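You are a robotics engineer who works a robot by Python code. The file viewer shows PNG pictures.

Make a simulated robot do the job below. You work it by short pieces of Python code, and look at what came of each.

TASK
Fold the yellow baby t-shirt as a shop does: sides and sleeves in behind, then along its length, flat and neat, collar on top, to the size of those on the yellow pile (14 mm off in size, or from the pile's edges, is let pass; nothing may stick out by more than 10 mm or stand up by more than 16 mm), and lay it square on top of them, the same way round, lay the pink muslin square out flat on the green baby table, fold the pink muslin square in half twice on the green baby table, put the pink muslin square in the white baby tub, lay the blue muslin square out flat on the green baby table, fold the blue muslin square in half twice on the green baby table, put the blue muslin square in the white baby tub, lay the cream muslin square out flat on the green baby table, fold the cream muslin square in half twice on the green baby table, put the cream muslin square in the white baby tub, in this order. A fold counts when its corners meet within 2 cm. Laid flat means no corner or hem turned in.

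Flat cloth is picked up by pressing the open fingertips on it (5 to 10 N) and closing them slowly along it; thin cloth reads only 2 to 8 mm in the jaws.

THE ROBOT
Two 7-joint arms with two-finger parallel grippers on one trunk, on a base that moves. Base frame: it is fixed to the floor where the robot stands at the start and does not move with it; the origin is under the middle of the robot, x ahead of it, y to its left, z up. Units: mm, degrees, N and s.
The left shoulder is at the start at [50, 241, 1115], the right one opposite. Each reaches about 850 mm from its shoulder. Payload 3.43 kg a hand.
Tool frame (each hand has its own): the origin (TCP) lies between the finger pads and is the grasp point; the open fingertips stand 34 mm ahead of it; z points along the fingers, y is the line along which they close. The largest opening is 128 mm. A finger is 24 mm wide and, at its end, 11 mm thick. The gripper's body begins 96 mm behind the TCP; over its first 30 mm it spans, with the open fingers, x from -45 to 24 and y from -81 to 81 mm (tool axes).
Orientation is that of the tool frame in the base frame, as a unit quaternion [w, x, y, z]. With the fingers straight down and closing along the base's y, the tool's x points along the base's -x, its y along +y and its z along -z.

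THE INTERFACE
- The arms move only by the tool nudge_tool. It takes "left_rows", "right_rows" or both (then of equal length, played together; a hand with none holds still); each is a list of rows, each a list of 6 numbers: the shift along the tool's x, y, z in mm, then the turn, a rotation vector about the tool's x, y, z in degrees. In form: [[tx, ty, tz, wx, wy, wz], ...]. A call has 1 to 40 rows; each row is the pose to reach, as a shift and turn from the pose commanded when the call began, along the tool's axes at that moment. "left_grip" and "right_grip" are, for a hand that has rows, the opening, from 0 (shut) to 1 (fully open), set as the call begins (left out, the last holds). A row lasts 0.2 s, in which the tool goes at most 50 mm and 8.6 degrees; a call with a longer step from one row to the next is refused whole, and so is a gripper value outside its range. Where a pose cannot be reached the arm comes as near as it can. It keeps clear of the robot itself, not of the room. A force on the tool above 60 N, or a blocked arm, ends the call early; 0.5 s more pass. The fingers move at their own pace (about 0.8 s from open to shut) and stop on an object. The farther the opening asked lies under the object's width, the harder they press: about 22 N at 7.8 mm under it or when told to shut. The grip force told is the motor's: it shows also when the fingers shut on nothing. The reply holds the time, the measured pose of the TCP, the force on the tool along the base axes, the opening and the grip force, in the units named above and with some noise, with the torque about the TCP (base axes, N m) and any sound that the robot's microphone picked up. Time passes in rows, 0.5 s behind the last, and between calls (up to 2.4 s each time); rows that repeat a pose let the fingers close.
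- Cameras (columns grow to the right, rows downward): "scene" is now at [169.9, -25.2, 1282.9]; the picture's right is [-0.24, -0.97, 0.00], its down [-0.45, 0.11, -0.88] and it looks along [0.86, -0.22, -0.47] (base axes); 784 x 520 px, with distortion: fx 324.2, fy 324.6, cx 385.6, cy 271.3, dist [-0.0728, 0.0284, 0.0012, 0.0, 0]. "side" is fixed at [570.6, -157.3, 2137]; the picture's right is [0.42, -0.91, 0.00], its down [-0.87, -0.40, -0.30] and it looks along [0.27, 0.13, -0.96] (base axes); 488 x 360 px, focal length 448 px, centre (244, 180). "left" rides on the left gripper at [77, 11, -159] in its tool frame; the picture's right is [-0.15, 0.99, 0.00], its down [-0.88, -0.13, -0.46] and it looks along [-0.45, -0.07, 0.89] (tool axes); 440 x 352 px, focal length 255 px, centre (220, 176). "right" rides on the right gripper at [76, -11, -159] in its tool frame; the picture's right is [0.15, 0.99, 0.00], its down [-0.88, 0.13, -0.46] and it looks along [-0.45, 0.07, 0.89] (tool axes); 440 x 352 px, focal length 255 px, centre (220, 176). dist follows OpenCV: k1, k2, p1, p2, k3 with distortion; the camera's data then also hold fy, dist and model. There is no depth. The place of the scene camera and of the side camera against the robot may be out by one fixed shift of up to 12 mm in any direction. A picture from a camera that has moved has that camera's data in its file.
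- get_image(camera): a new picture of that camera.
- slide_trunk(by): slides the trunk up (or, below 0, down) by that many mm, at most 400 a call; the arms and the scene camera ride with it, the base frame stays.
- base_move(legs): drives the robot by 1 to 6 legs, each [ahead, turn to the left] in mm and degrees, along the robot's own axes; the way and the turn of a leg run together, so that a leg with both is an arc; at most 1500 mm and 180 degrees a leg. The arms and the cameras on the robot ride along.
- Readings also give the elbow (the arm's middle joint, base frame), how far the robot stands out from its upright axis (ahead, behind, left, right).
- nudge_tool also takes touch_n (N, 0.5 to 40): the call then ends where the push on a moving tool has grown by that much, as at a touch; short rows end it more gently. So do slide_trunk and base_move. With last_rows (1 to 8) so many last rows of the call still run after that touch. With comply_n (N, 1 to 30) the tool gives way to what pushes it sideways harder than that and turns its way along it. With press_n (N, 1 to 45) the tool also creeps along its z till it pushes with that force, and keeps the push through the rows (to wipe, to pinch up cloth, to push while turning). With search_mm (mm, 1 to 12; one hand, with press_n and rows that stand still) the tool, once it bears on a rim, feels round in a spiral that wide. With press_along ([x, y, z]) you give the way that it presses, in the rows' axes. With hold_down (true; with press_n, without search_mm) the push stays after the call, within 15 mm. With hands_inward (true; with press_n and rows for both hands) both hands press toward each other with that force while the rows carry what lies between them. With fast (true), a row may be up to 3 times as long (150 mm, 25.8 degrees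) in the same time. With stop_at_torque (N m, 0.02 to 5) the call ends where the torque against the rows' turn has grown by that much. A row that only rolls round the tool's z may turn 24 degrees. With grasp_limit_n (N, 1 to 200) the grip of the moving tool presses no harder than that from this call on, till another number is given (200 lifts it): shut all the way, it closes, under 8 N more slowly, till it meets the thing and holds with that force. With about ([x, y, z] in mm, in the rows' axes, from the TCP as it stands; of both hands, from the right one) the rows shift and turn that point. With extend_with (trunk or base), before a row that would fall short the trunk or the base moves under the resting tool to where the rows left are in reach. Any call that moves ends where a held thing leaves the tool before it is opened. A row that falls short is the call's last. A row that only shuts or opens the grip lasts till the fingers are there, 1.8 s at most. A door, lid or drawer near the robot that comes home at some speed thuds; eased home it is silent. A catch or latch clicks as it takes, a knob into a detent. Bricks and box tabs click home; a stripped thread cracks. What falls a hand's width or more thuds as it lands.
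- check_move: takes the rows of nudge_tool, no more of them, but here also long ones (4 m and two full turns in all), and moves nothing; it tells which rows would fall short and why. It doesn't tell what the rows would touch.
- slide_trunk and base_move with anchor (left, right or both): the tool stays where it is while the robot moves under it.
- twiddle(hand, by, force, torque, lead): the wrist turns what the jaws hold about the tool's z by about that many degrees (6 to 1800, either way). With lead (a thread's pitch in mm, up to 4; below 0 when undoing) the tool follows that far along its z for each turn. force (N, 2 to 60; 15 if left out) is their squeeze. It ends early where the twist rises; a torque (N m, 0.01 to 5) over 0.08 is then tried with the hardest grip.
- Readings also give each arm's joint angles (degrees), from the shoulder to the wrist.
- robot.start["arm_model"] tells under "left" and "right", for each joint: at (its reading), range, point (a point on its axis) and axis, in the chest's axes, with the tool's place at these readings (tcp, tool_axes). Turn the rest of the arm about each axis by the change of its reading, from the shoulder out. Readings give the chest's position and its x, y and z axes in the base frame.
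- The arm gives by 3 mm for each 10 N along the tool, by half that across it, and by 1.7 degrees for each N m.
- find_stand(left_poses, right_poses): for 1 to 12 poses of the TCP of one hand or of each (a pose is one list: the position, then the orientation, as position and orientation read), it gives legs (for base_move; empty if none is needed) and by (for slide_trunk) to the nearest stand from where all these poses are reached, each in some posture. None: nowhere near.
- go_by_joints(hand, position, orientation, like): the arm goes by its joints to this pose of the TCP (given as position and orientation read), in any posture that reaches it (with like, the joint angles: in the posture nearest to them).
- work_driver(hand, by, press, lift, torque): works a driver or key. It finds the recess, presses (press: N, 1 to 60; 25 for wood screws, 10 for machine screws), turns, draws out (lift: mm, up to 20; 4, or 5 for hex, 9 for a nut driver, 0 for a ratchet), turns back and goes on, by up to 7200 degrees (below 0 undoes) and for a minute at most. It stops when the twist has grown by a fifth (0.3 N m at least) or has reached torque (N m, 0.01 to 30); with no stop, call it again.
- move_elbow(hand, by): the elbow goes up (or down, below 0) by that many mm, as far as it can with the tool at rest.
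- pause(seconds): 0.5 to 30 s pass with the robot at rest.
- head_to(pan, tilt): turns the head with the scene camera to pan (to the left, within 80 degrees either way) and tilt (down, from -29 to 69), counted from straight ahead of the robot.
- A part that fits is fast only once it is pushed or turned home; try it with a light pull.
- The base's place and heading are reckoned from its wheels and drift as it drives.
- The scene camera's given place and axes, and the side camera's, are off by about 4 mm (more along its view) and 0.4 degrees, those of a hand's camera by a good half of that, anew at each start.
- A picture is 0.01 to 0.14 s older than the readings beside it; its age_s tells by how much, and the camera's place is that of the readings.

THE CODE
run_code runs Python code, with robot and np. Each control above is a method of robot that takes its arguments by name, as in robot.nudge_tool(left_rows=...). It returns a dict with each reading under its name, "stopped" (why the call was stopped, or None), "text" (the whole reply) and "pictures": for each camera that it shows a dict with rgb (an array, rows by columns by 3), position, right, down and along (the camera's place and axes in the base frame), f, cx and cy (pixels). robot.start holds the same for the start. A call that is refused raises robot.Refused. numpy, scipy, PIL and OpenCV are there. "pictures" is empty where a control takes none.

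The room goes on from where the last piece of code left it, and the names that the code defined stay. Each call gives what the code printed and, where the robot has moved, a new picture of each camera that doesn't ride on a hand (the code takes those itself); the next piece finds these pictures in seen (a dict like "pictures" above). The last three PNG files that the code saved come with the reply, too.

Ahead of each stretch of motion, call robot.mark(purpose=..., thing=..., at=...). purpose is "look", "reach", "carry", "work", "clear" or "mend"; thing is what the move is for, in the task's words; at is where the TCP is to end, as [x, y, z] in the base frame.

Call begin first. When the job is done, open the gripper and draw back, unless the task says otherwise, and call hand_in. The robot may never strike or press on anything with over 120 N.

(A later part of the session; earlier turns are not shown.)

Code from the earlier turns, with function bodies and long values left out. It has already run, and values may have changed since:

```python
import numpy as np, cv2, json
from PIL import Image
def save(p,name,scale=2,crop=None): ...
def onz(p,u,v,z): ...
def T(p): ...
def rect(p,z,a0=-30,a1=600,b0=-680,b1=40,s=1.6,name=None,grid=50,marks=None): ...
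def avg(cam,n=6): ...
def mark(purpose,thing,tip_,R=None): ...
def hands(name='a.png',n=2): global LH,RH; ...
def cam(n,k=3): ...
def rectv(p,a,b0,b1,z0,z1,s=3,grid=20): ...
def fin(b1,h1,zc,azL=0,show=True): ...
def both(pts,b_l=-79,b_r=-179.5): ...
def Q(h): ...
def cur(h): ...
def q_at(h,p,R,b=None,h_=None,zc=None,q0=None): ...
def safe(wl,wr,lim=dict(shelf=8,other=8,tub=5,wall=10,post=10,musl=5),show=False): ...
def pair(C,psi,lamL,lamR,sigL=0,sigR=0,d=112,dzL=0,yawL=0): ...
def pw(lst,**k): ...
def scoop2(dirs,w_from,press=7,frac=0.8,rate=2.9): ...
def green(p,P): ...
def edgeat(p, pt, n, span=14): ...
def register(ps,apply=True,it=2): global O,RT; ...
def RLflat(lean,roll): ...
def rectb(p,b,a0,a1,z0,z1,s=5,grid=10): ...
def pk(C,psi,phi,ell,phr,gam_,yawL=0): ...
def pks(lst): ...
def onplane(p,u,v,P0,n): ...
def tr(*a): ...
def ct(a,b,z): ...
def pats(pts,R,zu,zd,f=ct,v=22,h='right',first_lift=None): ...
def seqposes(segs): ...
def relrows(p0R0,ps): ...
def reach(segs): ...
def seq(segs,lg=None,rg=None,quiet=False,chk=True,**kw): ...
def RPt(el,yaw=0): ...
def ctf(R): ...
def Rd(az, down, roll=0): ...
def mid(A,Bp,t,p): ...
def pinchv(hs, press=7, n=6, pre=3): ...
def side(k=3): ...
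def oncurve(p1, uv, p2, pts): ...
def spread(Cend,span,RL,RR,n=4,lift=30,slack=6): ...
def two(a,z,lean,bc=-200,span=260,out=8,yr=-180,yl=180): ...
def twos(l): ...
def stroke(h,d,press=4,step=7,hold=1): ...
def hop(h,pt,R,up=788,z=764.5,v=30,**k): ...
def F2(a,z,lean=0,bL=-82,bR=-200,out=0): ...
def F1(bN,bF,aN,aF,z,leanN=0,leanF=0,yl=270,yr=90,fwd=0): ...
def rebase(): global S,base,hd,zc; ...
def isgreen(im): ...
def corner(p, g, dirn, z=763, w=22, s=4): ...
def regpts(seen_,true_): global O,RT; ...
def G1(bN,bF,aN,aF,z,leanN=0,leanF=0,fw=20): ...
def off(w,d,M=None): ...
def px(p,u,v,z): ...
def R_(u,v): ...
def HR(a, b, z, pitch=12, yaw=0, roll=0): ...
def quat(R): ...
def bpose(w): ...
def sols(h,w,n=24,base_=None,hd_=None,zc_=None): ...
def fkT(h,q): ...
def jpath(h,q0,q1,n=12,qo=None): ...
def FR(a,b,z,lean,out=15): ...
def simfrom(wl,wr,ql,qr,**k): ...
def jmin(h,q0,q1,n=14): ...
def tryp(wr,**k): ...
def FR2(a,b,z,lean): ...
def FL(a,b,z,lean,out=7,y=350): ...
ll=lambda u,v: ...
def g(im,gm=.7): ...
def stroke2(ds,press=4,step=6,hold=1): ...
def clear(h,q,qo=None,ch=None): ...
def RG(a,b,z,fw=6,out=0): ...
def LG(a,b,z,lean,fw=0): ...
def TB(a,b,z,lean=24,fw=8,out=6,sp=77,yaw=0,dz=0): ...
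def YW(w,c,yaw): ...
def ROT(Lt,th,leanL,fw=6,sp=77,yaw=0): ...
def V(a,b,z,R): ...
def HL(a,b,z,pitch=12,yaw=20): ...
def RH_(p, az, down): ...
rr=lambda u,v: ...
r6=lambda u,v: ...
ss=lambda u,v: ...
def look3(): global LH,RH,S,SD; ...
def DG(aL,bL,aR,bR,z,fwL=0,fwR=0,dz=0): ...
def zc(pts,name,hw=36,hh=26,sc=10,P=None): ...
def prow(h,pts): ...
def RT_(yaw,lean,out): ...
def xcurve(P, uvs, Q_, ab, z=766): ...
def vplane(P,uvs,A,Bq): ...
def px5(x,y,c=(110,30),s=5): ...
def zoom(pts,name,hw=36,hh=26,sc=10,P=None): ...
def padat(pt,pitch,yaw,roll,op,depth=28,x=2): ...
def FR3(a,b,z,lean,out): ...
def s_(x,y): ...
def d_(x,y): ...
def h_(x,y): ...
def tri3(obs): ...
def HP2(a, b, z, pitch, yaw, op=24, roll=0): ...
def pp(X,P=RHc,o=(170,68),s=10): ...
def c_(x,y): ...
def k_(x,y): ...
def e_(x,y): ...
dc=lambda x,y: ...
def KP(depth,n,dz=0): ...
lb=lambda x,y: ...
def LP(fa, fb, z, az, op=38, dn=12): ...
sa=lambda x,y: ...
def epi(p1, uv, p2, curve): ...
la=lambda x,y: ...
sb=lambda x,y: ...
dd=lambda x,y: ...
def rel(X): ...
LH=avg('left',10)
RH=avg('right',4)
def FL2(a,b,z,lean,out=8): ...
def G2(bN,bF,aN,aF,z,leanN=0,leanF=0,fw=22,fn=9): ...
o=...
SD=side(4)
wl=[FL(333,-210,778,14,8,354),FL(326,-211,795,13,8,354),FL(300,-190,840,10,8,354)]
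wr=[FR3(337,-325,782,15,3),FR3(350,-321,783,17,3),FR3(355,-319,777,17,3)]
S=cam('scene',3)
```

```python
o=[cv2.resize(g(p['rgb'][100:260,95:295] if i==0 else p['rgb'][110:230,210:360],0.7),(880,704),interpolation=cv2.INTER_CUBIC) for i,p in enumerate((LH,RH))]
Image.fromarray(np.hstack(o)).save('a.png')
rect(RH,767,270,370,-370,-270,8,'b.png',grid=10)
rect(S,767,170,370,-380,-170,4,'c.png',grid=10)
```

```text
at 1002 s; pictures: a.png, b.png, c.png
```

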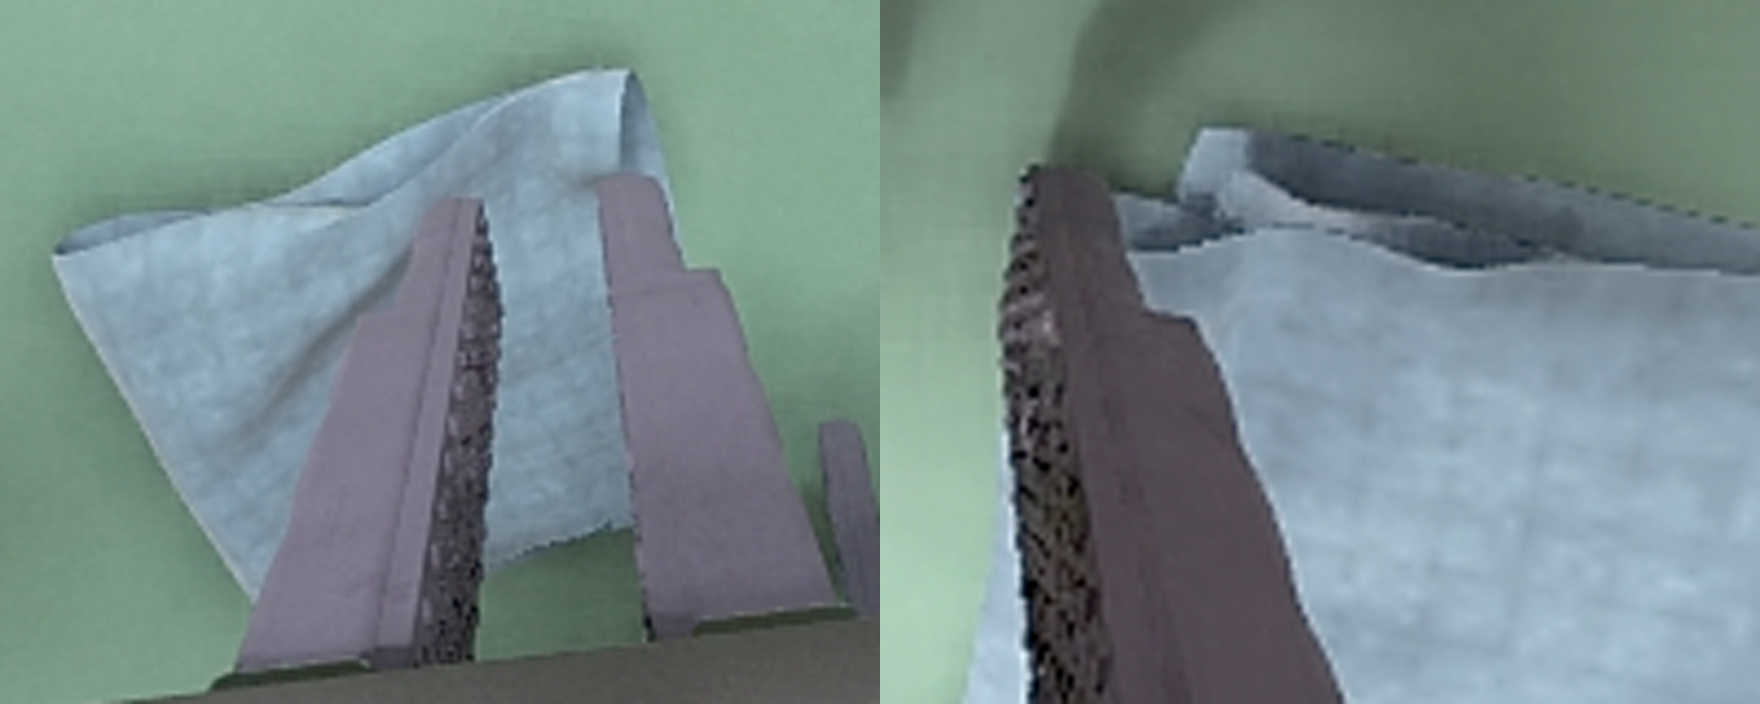

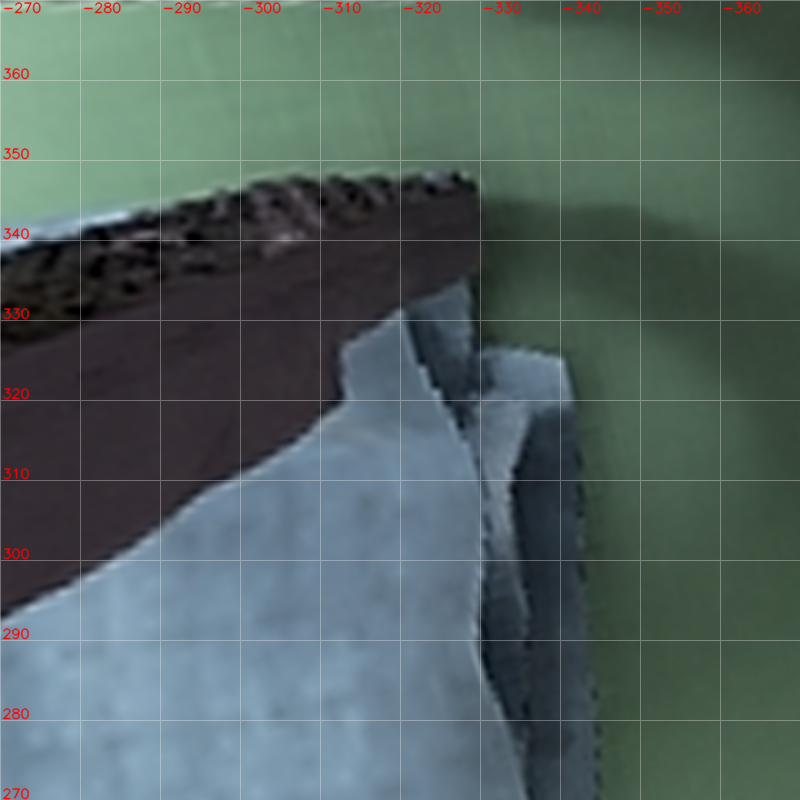

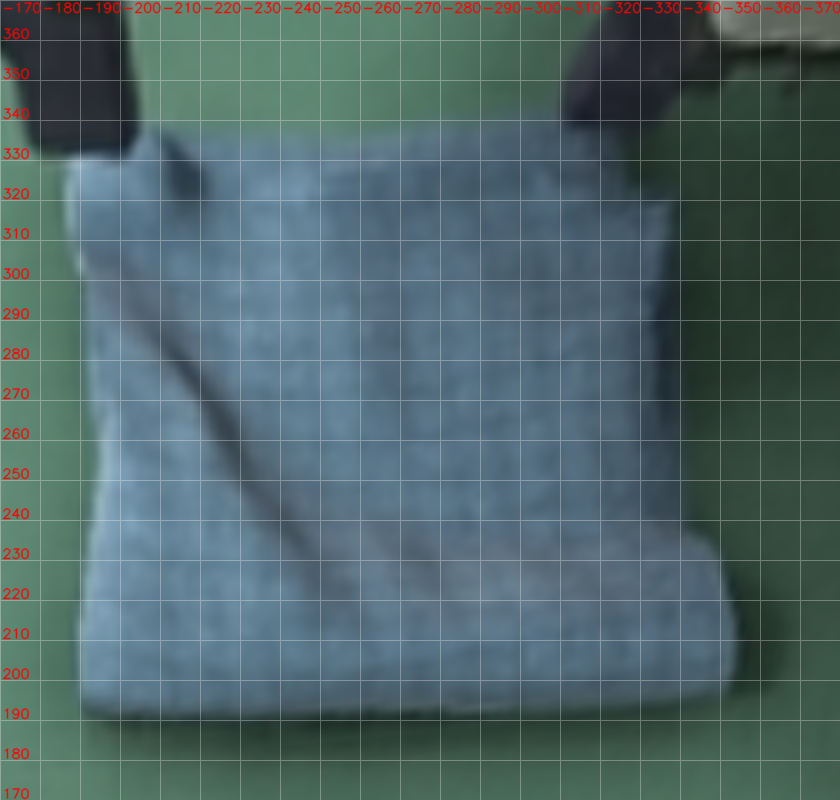

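```python
mark('mend','blue muslin square',(340,-326,771),cur('right')[1])
seq([dict(right=[FR3(351.5,-315,771.5,17,3)],v=8)],quiet=True)
stroke('right',(-12,-12),press=3,step=4)
hands('a.png')
rect(RH,767,270,370,-370,-270,8,'b.png',grid=10)
```

```text
t 1005.5
right tip [ 340.8 -324.8  768.2] z [0.29, 0.06, -0.95] w 19.2 gf 0.1 F [2.2 0.1 3.7] q [80.0, 35.0, -109.0, 83.0, 69.0, -54.0, -26.0] el [  95. -555. 1155.]
at 1006 s; pictures: scene, side, a.png, b.png
```

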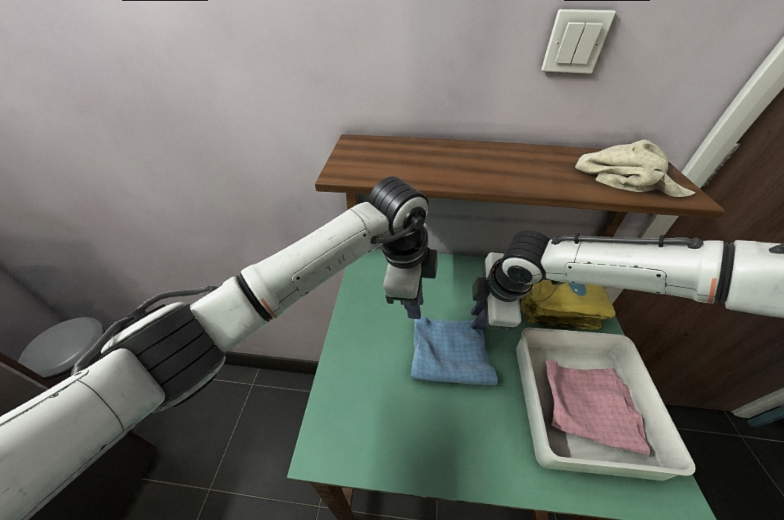

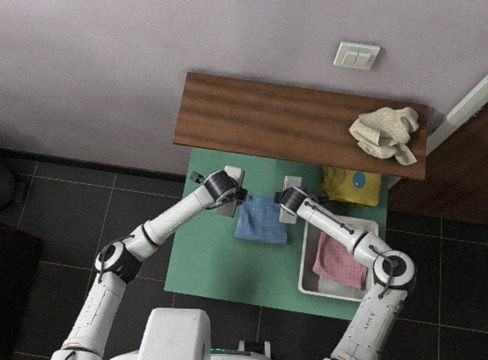

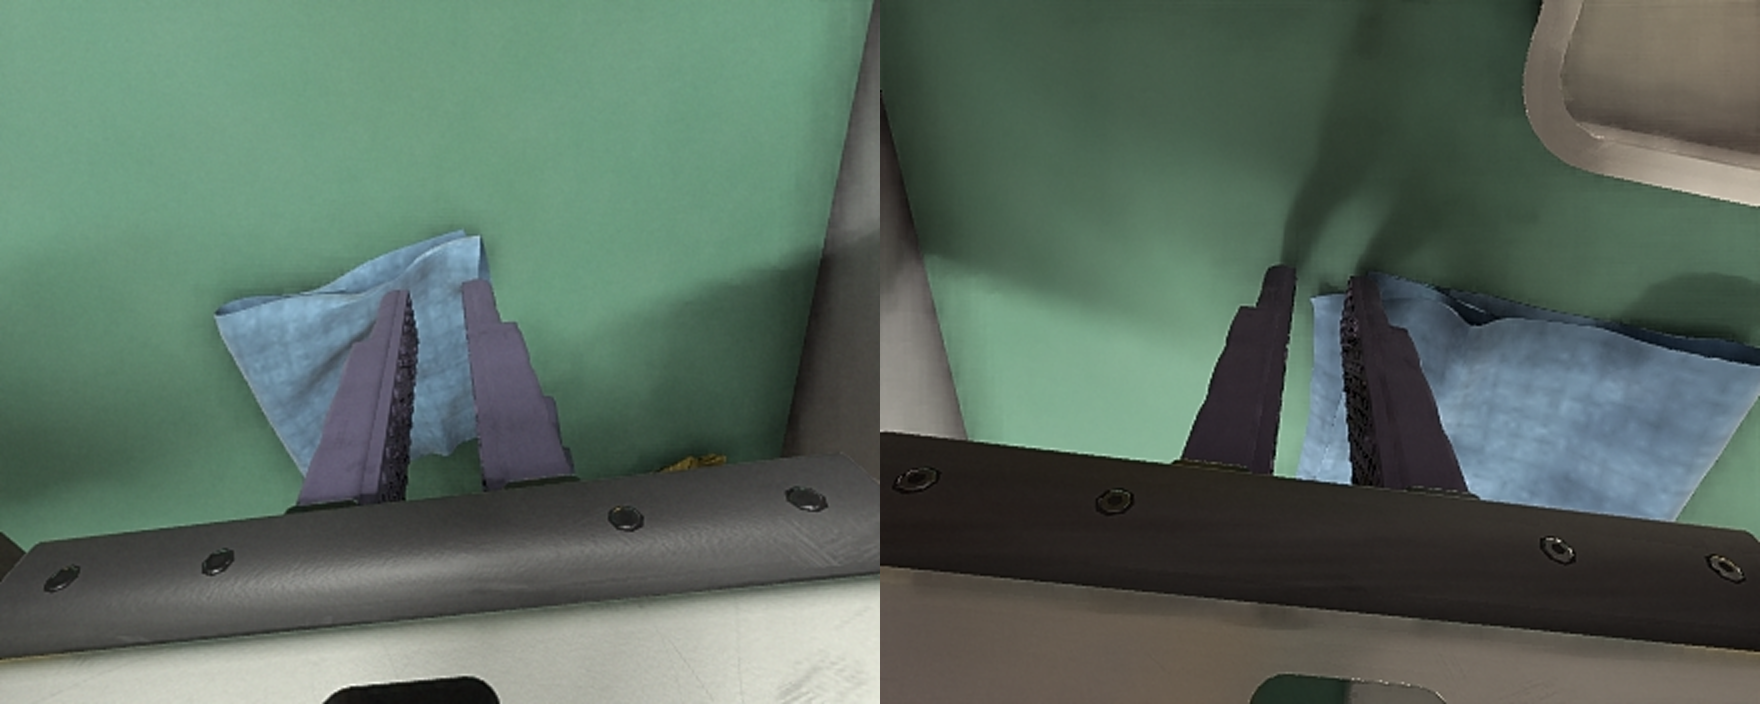

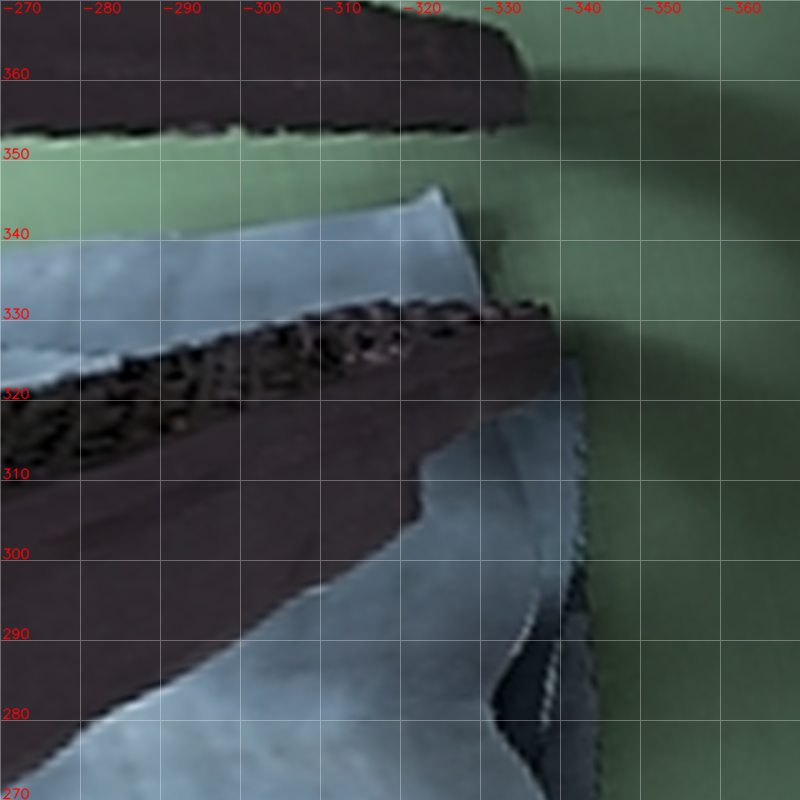

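```python
wr=[FR3(343,-325,778,17,3),FR3(357,-316,779,18,3),FR3(361,-313,770.5,18,3)]
safe(None,wr)
mark('mend','blue muslin square',(344,-323,769),wr[-1][1])
seq([dict(right=wr,v=10)],quiet=True)
RH=avg('right',1); rect(RH,765,270,370,-370,-270,8,'c.png',grid=10)
stroke('right',(-18,-11),press=3,step=4)
hands('a.png')
rect(RH,767,270,370,-370,-270,8,'b.png',grid=10)
```

```text
{'shelf': 23.0, 'musl': 66.0, 'tub': 57.0, 'table': 0.0, 'wall': 170.0, 'post': 215.0, 'pile': 91.0, 'other': 55.0}
t 1009.2
right tip [ 343.9 -324.1  767.6] z [0.31, 0.05, -0.95] w 19.0 gf 0.0 F [3.1 0.5 3.4] q [79.0, 35.0, -108.0, 83.0, 67.0, -54.0, -25.0] el [  95. -555. 1152.]
at 1009 s; pictures: scene, side, c.png, a.png, b.png
```

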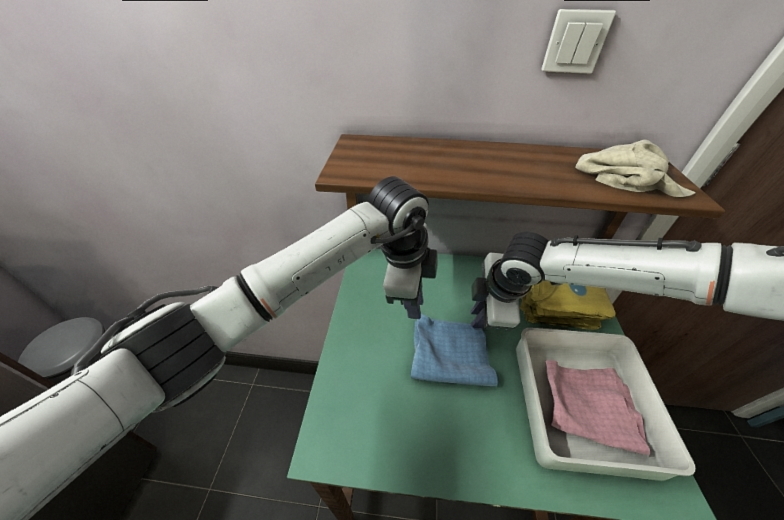

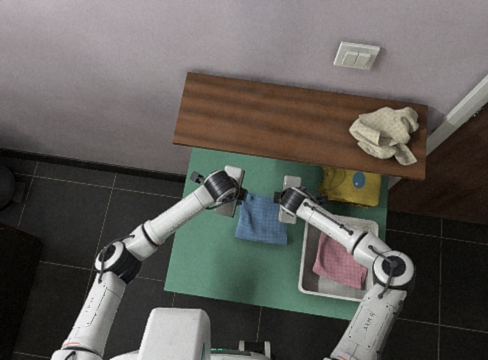

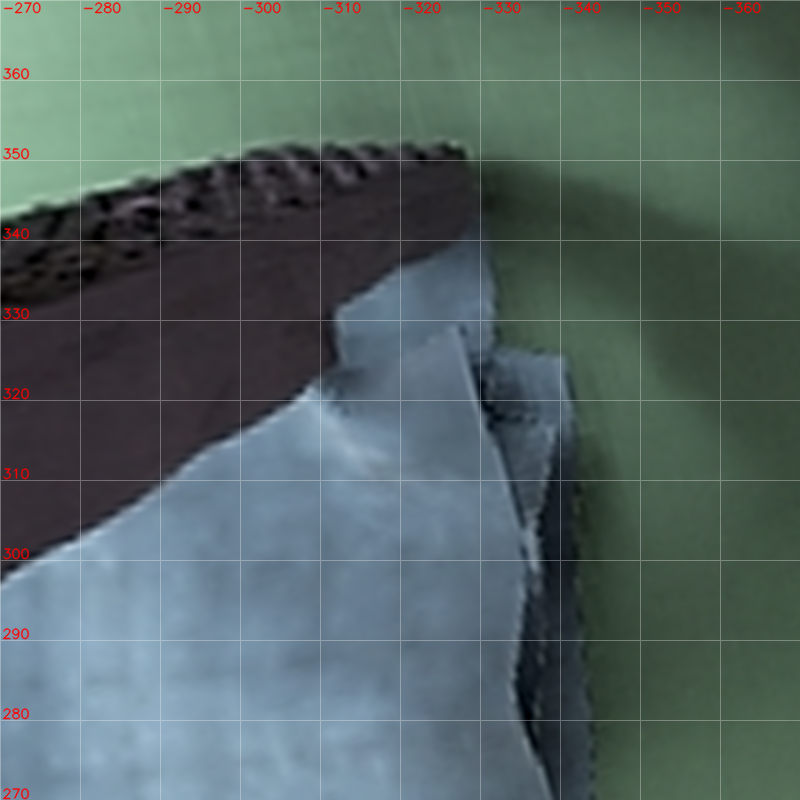

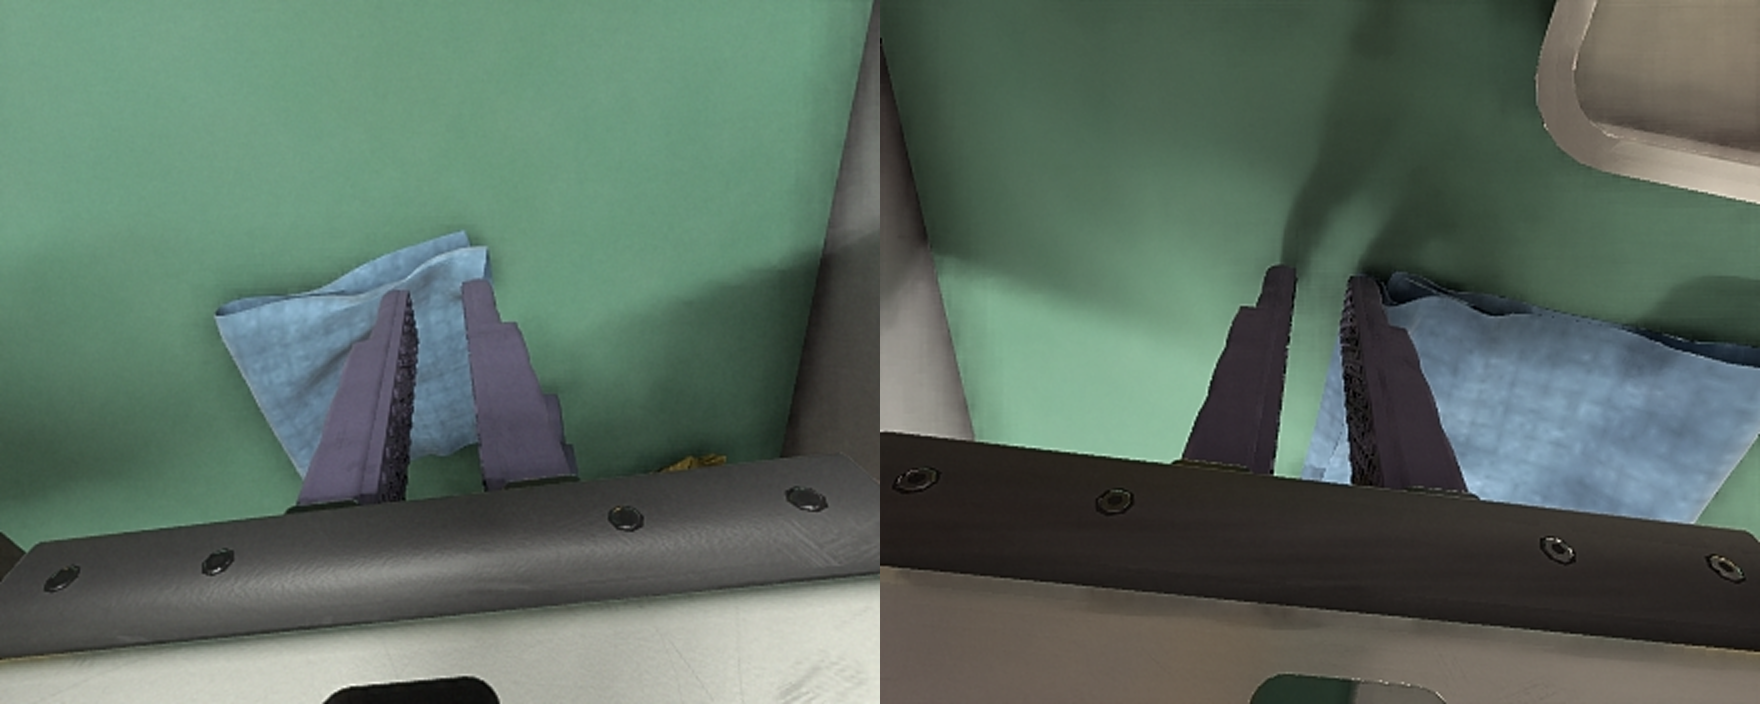

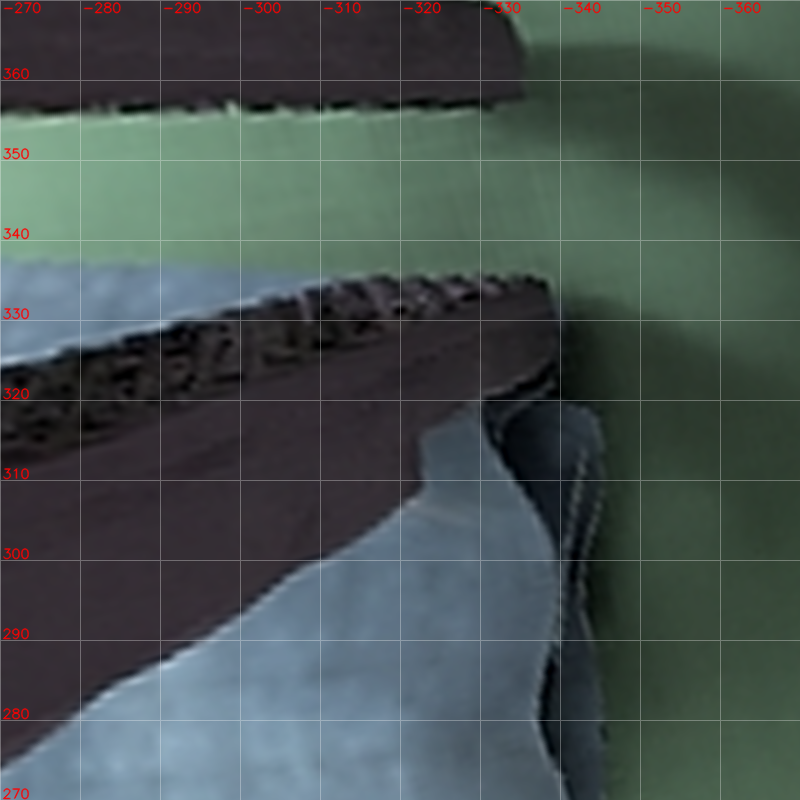

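```python
wr=[FR3(343,-324,782,17,3),FR3(325,-325,805,13,3),FR3(285,-325,822,6,3)]
safe(None,wr)
mark('clear','blue muslin square',wr[-1][0],wr[-1][1])
seq([dict(right=wr,v=20)])
hands('a.png'); S=cam('scene',3)
rect(RH,767,270,370,-370,-270,8,'b.png',grid=10)
save(g(S['rgb'],0.7),'c.png',9,(400,300,510,395))
```

```text
{'shelf': 23.0, 'musl': 69.0, 'tub': 55.0, 'table': 0.0, 'wall': 186.0, 'post': 215.0, 'pile': 91.0, 'other': 64.0}
t 1011.0 rows 7
right tip [ 282.7 -326.6  821.2] z [0.1, 0.05, -0.99] w 19.8 gf 0.1 F [-0.1 -0.7 -0.9] q [85.0, 39.0, -104.0, 90.0, 82.0, -68.0, -30.0] el [  89. -573. 1179.]
at 1011 s; pictures: scene, side, a.png, b.png, c.png
```

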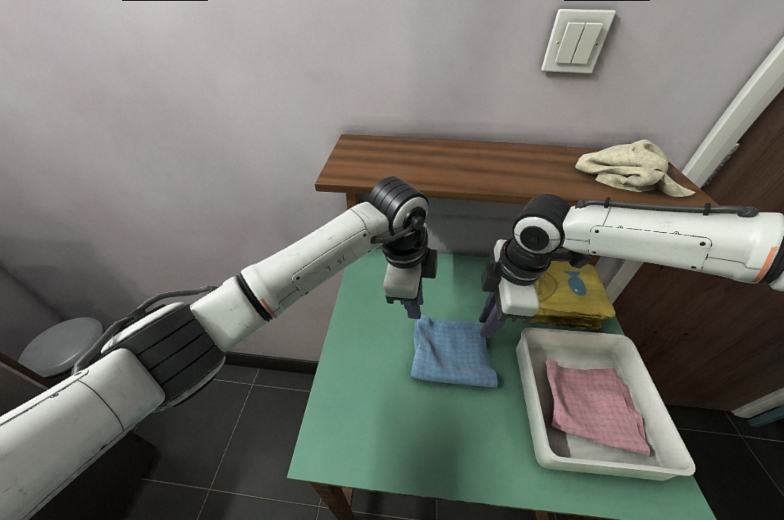

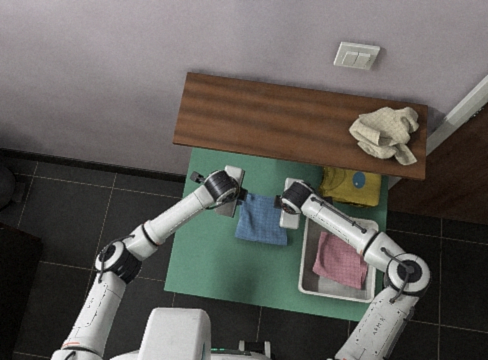

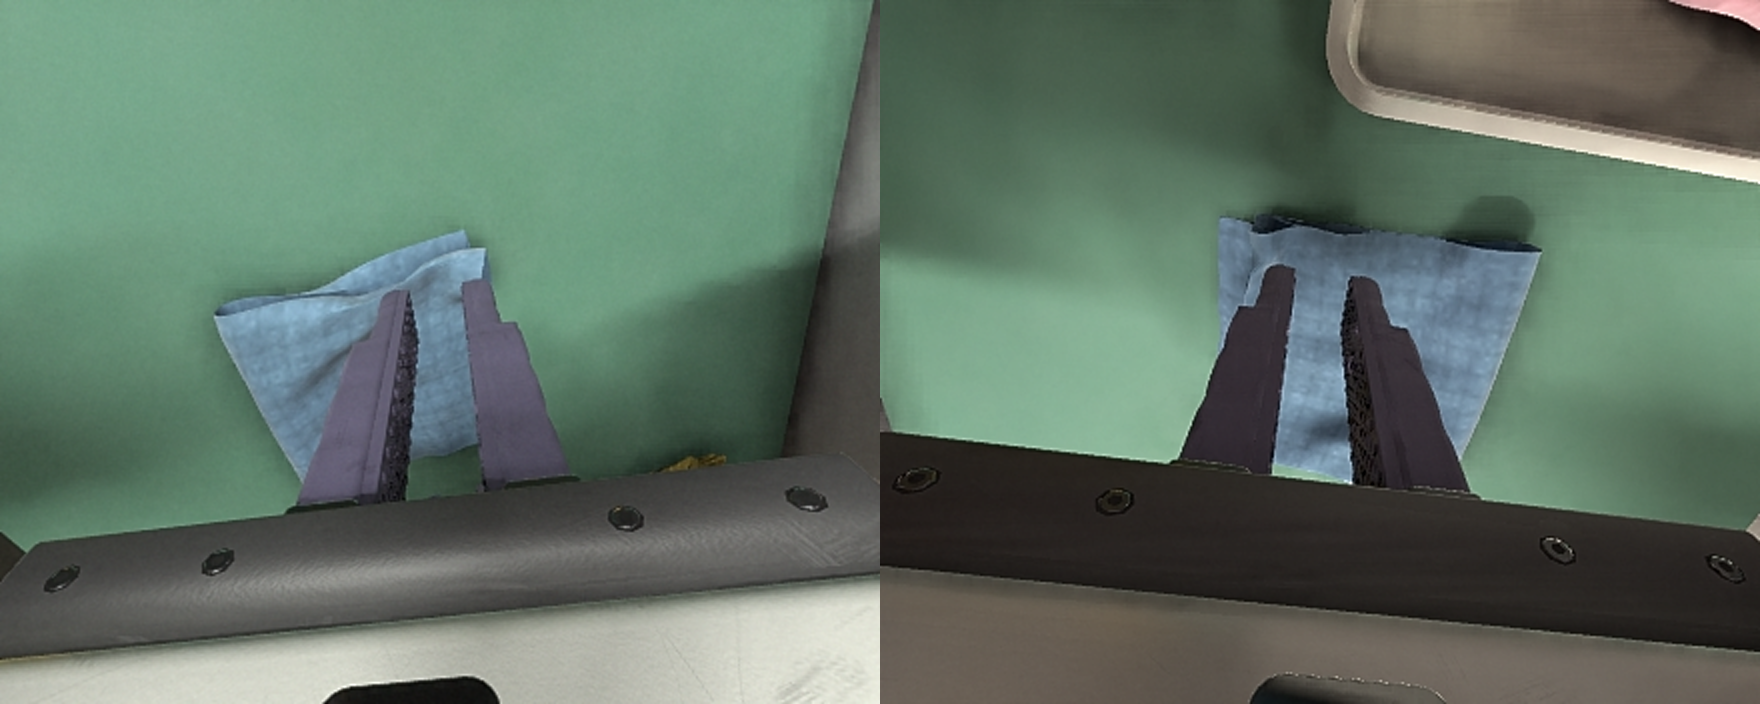

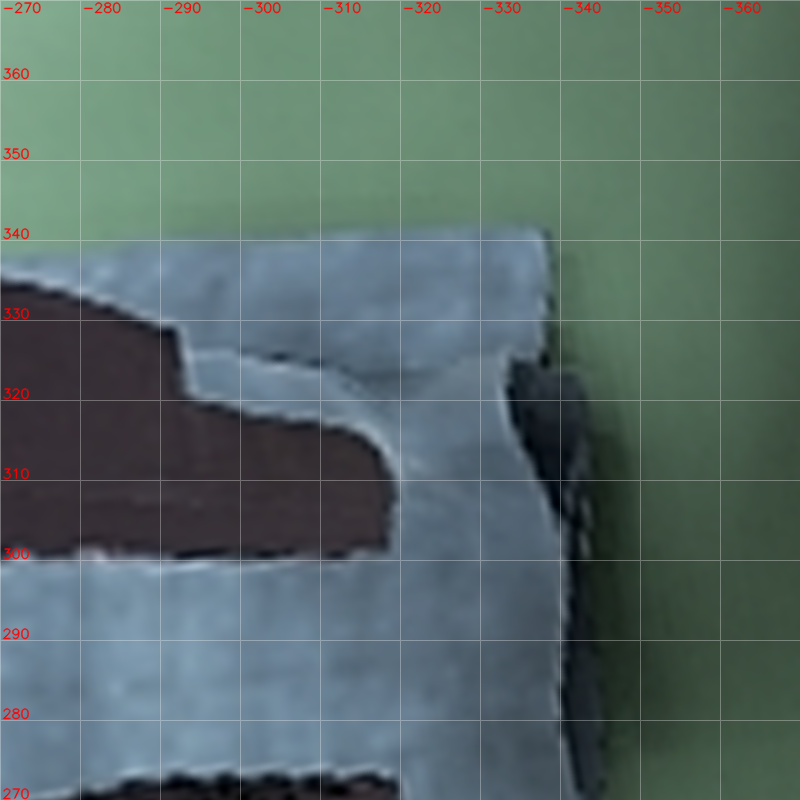

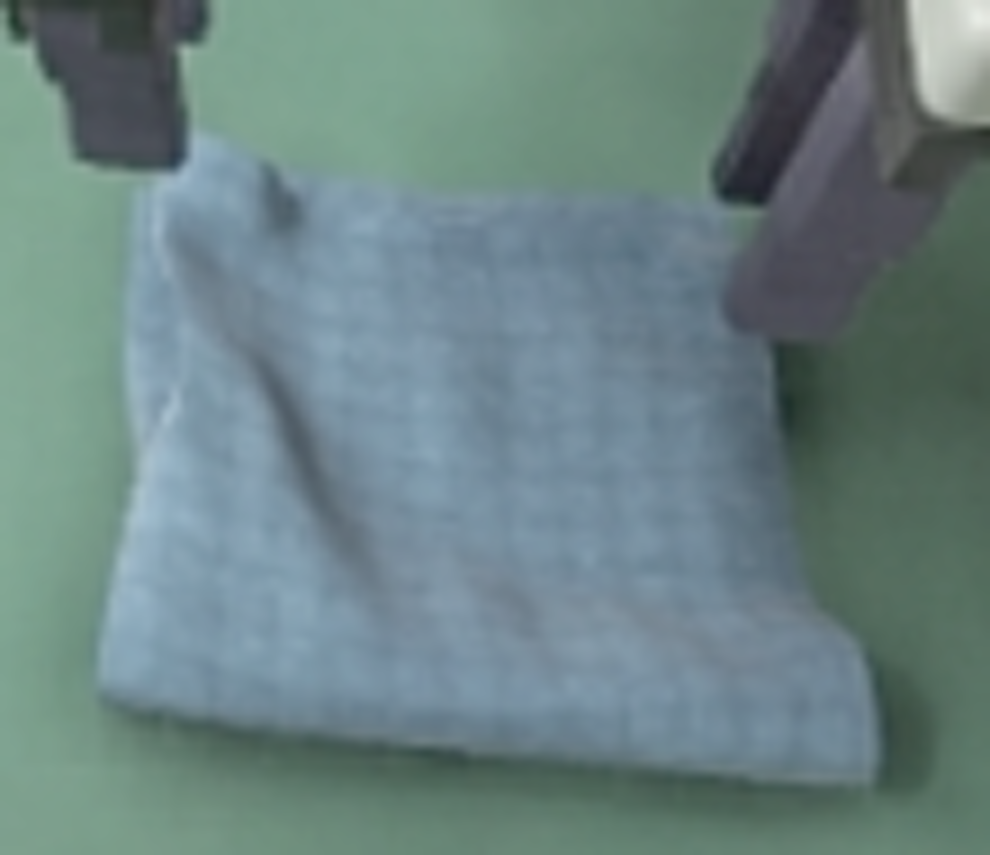

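```python
wr=[FR3(330,-325,800,13,3),FR3(354,-324,784,17,3),FR3(357,-324,770.5,17,3)]
safe(None,wr)
mark('mend','blue muslin square',(331,-324,769),wr[-1][1])
seq([dict(right=wr,v=20)],quiet=True)
stroke('right',(-27,0),press=3,step=4,hold=3)
hands('a.png')
rect(RH,767,270,370,-370,-270,8,'b.png',grid=10)
```

```text
{'shelf': 23.0, 'musl': 63.0, 'tub': 54.0, 'table': 2.0, 'wall': 172.0, 'post': 215.0, 'pile': 91.0, 'other': 64.0}
t 1015.2
right tip [ 333.  -323.   767.4] z [0.3, 0.06, -0.95] w 19.0 gf 0.1 F [3.4 0.  2.9] q [79.0, 36.0, -107.0, 85.0, 66.0, -55.0, -24.0] el [  92. -560. 1148.]
at 1015 s; pictures: scene, side, a.png, b.png
```

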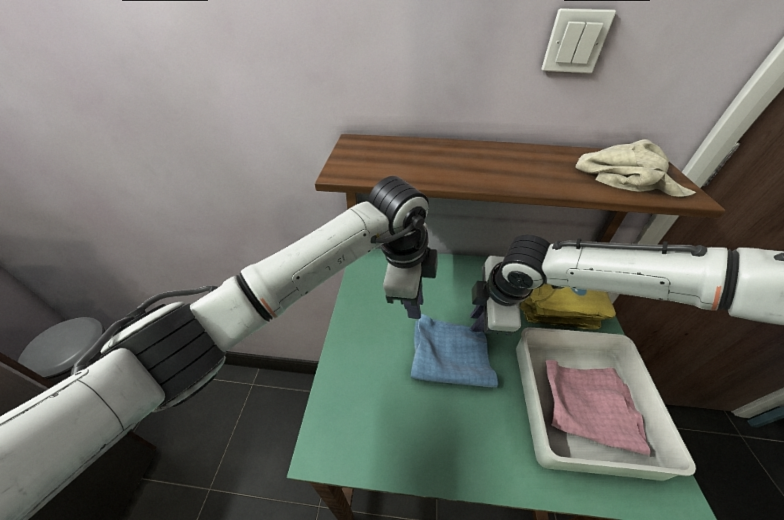

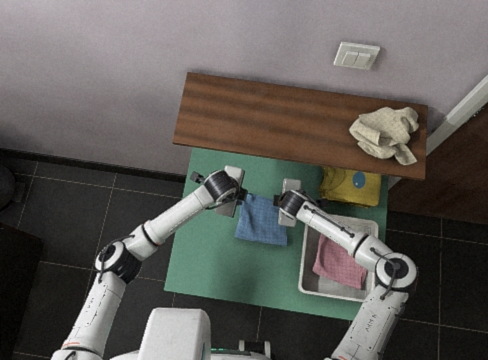

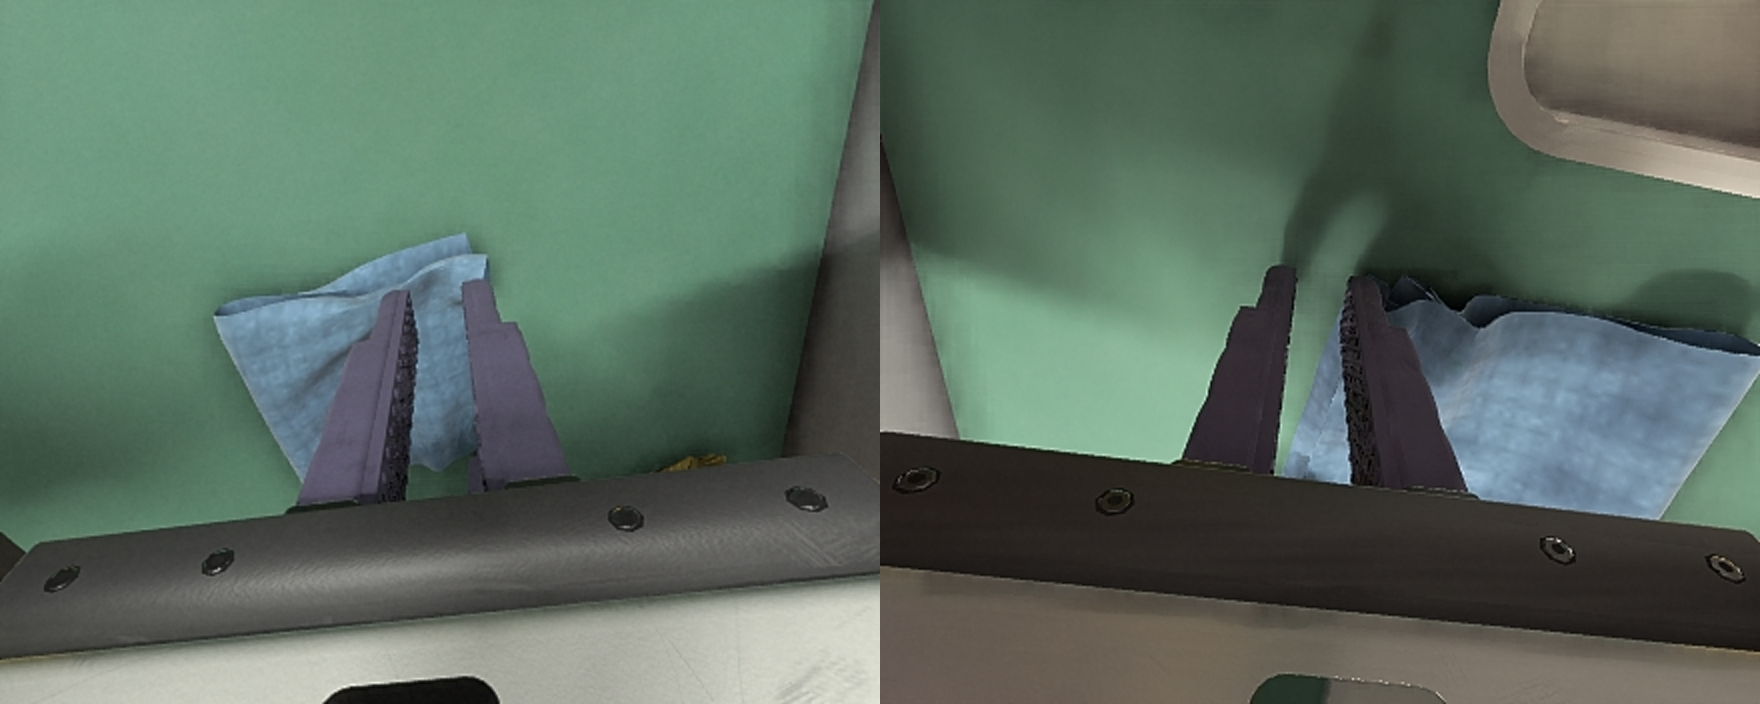

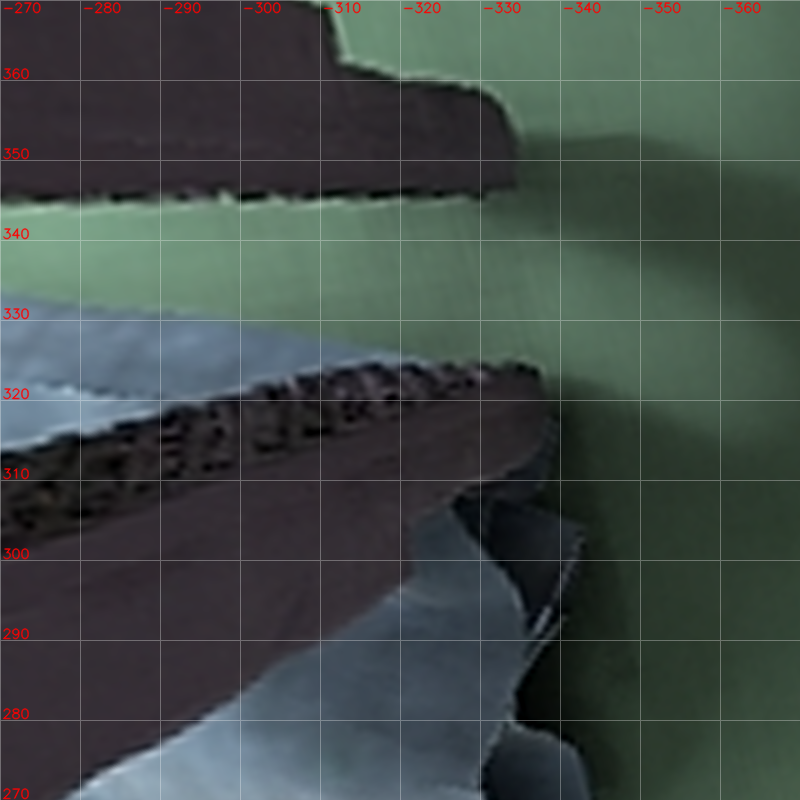

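```python
wr=[FR3(332,-323,782,17,3),FR3(315,-325,805,13,3),FR3(275,-325,825,6,3)]
safe(None,wr)
mark('clear','blue muslin square',wr[-1][0],wr[-1][1])
seq([dict(right=wr,v=20)])
hands('a.png'); S=cam('scene',3)
rect(dict(RH,rgb=g(RH['rgb'],0.6)),767,270,370,-370,-270,8,'b.png',grid=10)
save(g(S['rgb'],0.7),'c.png',9,(400,300,510,395))
```

```text
{'shelf': 23.0, 'musl': 78.0, 'tub': 55.0, 'table': 0.0, 'wall': 197.0, 'post': 215.0, 'pile': 91.0, 'other': 65.0}
t 1017.1 rows 7
right tip [ 273.  -325.5  822.9] z [0.1, 0.05, -0.99] w 19.8 gf 0.1 F [ 0.  -0.2 -0.4] q [84.0, 40.0, -102.0, 93.0, 81.0, -69.0, -29.0] el [  86. -578. 1176.]
at 1017 s; pictures: scene, side, a.png, b.png, c.png
```

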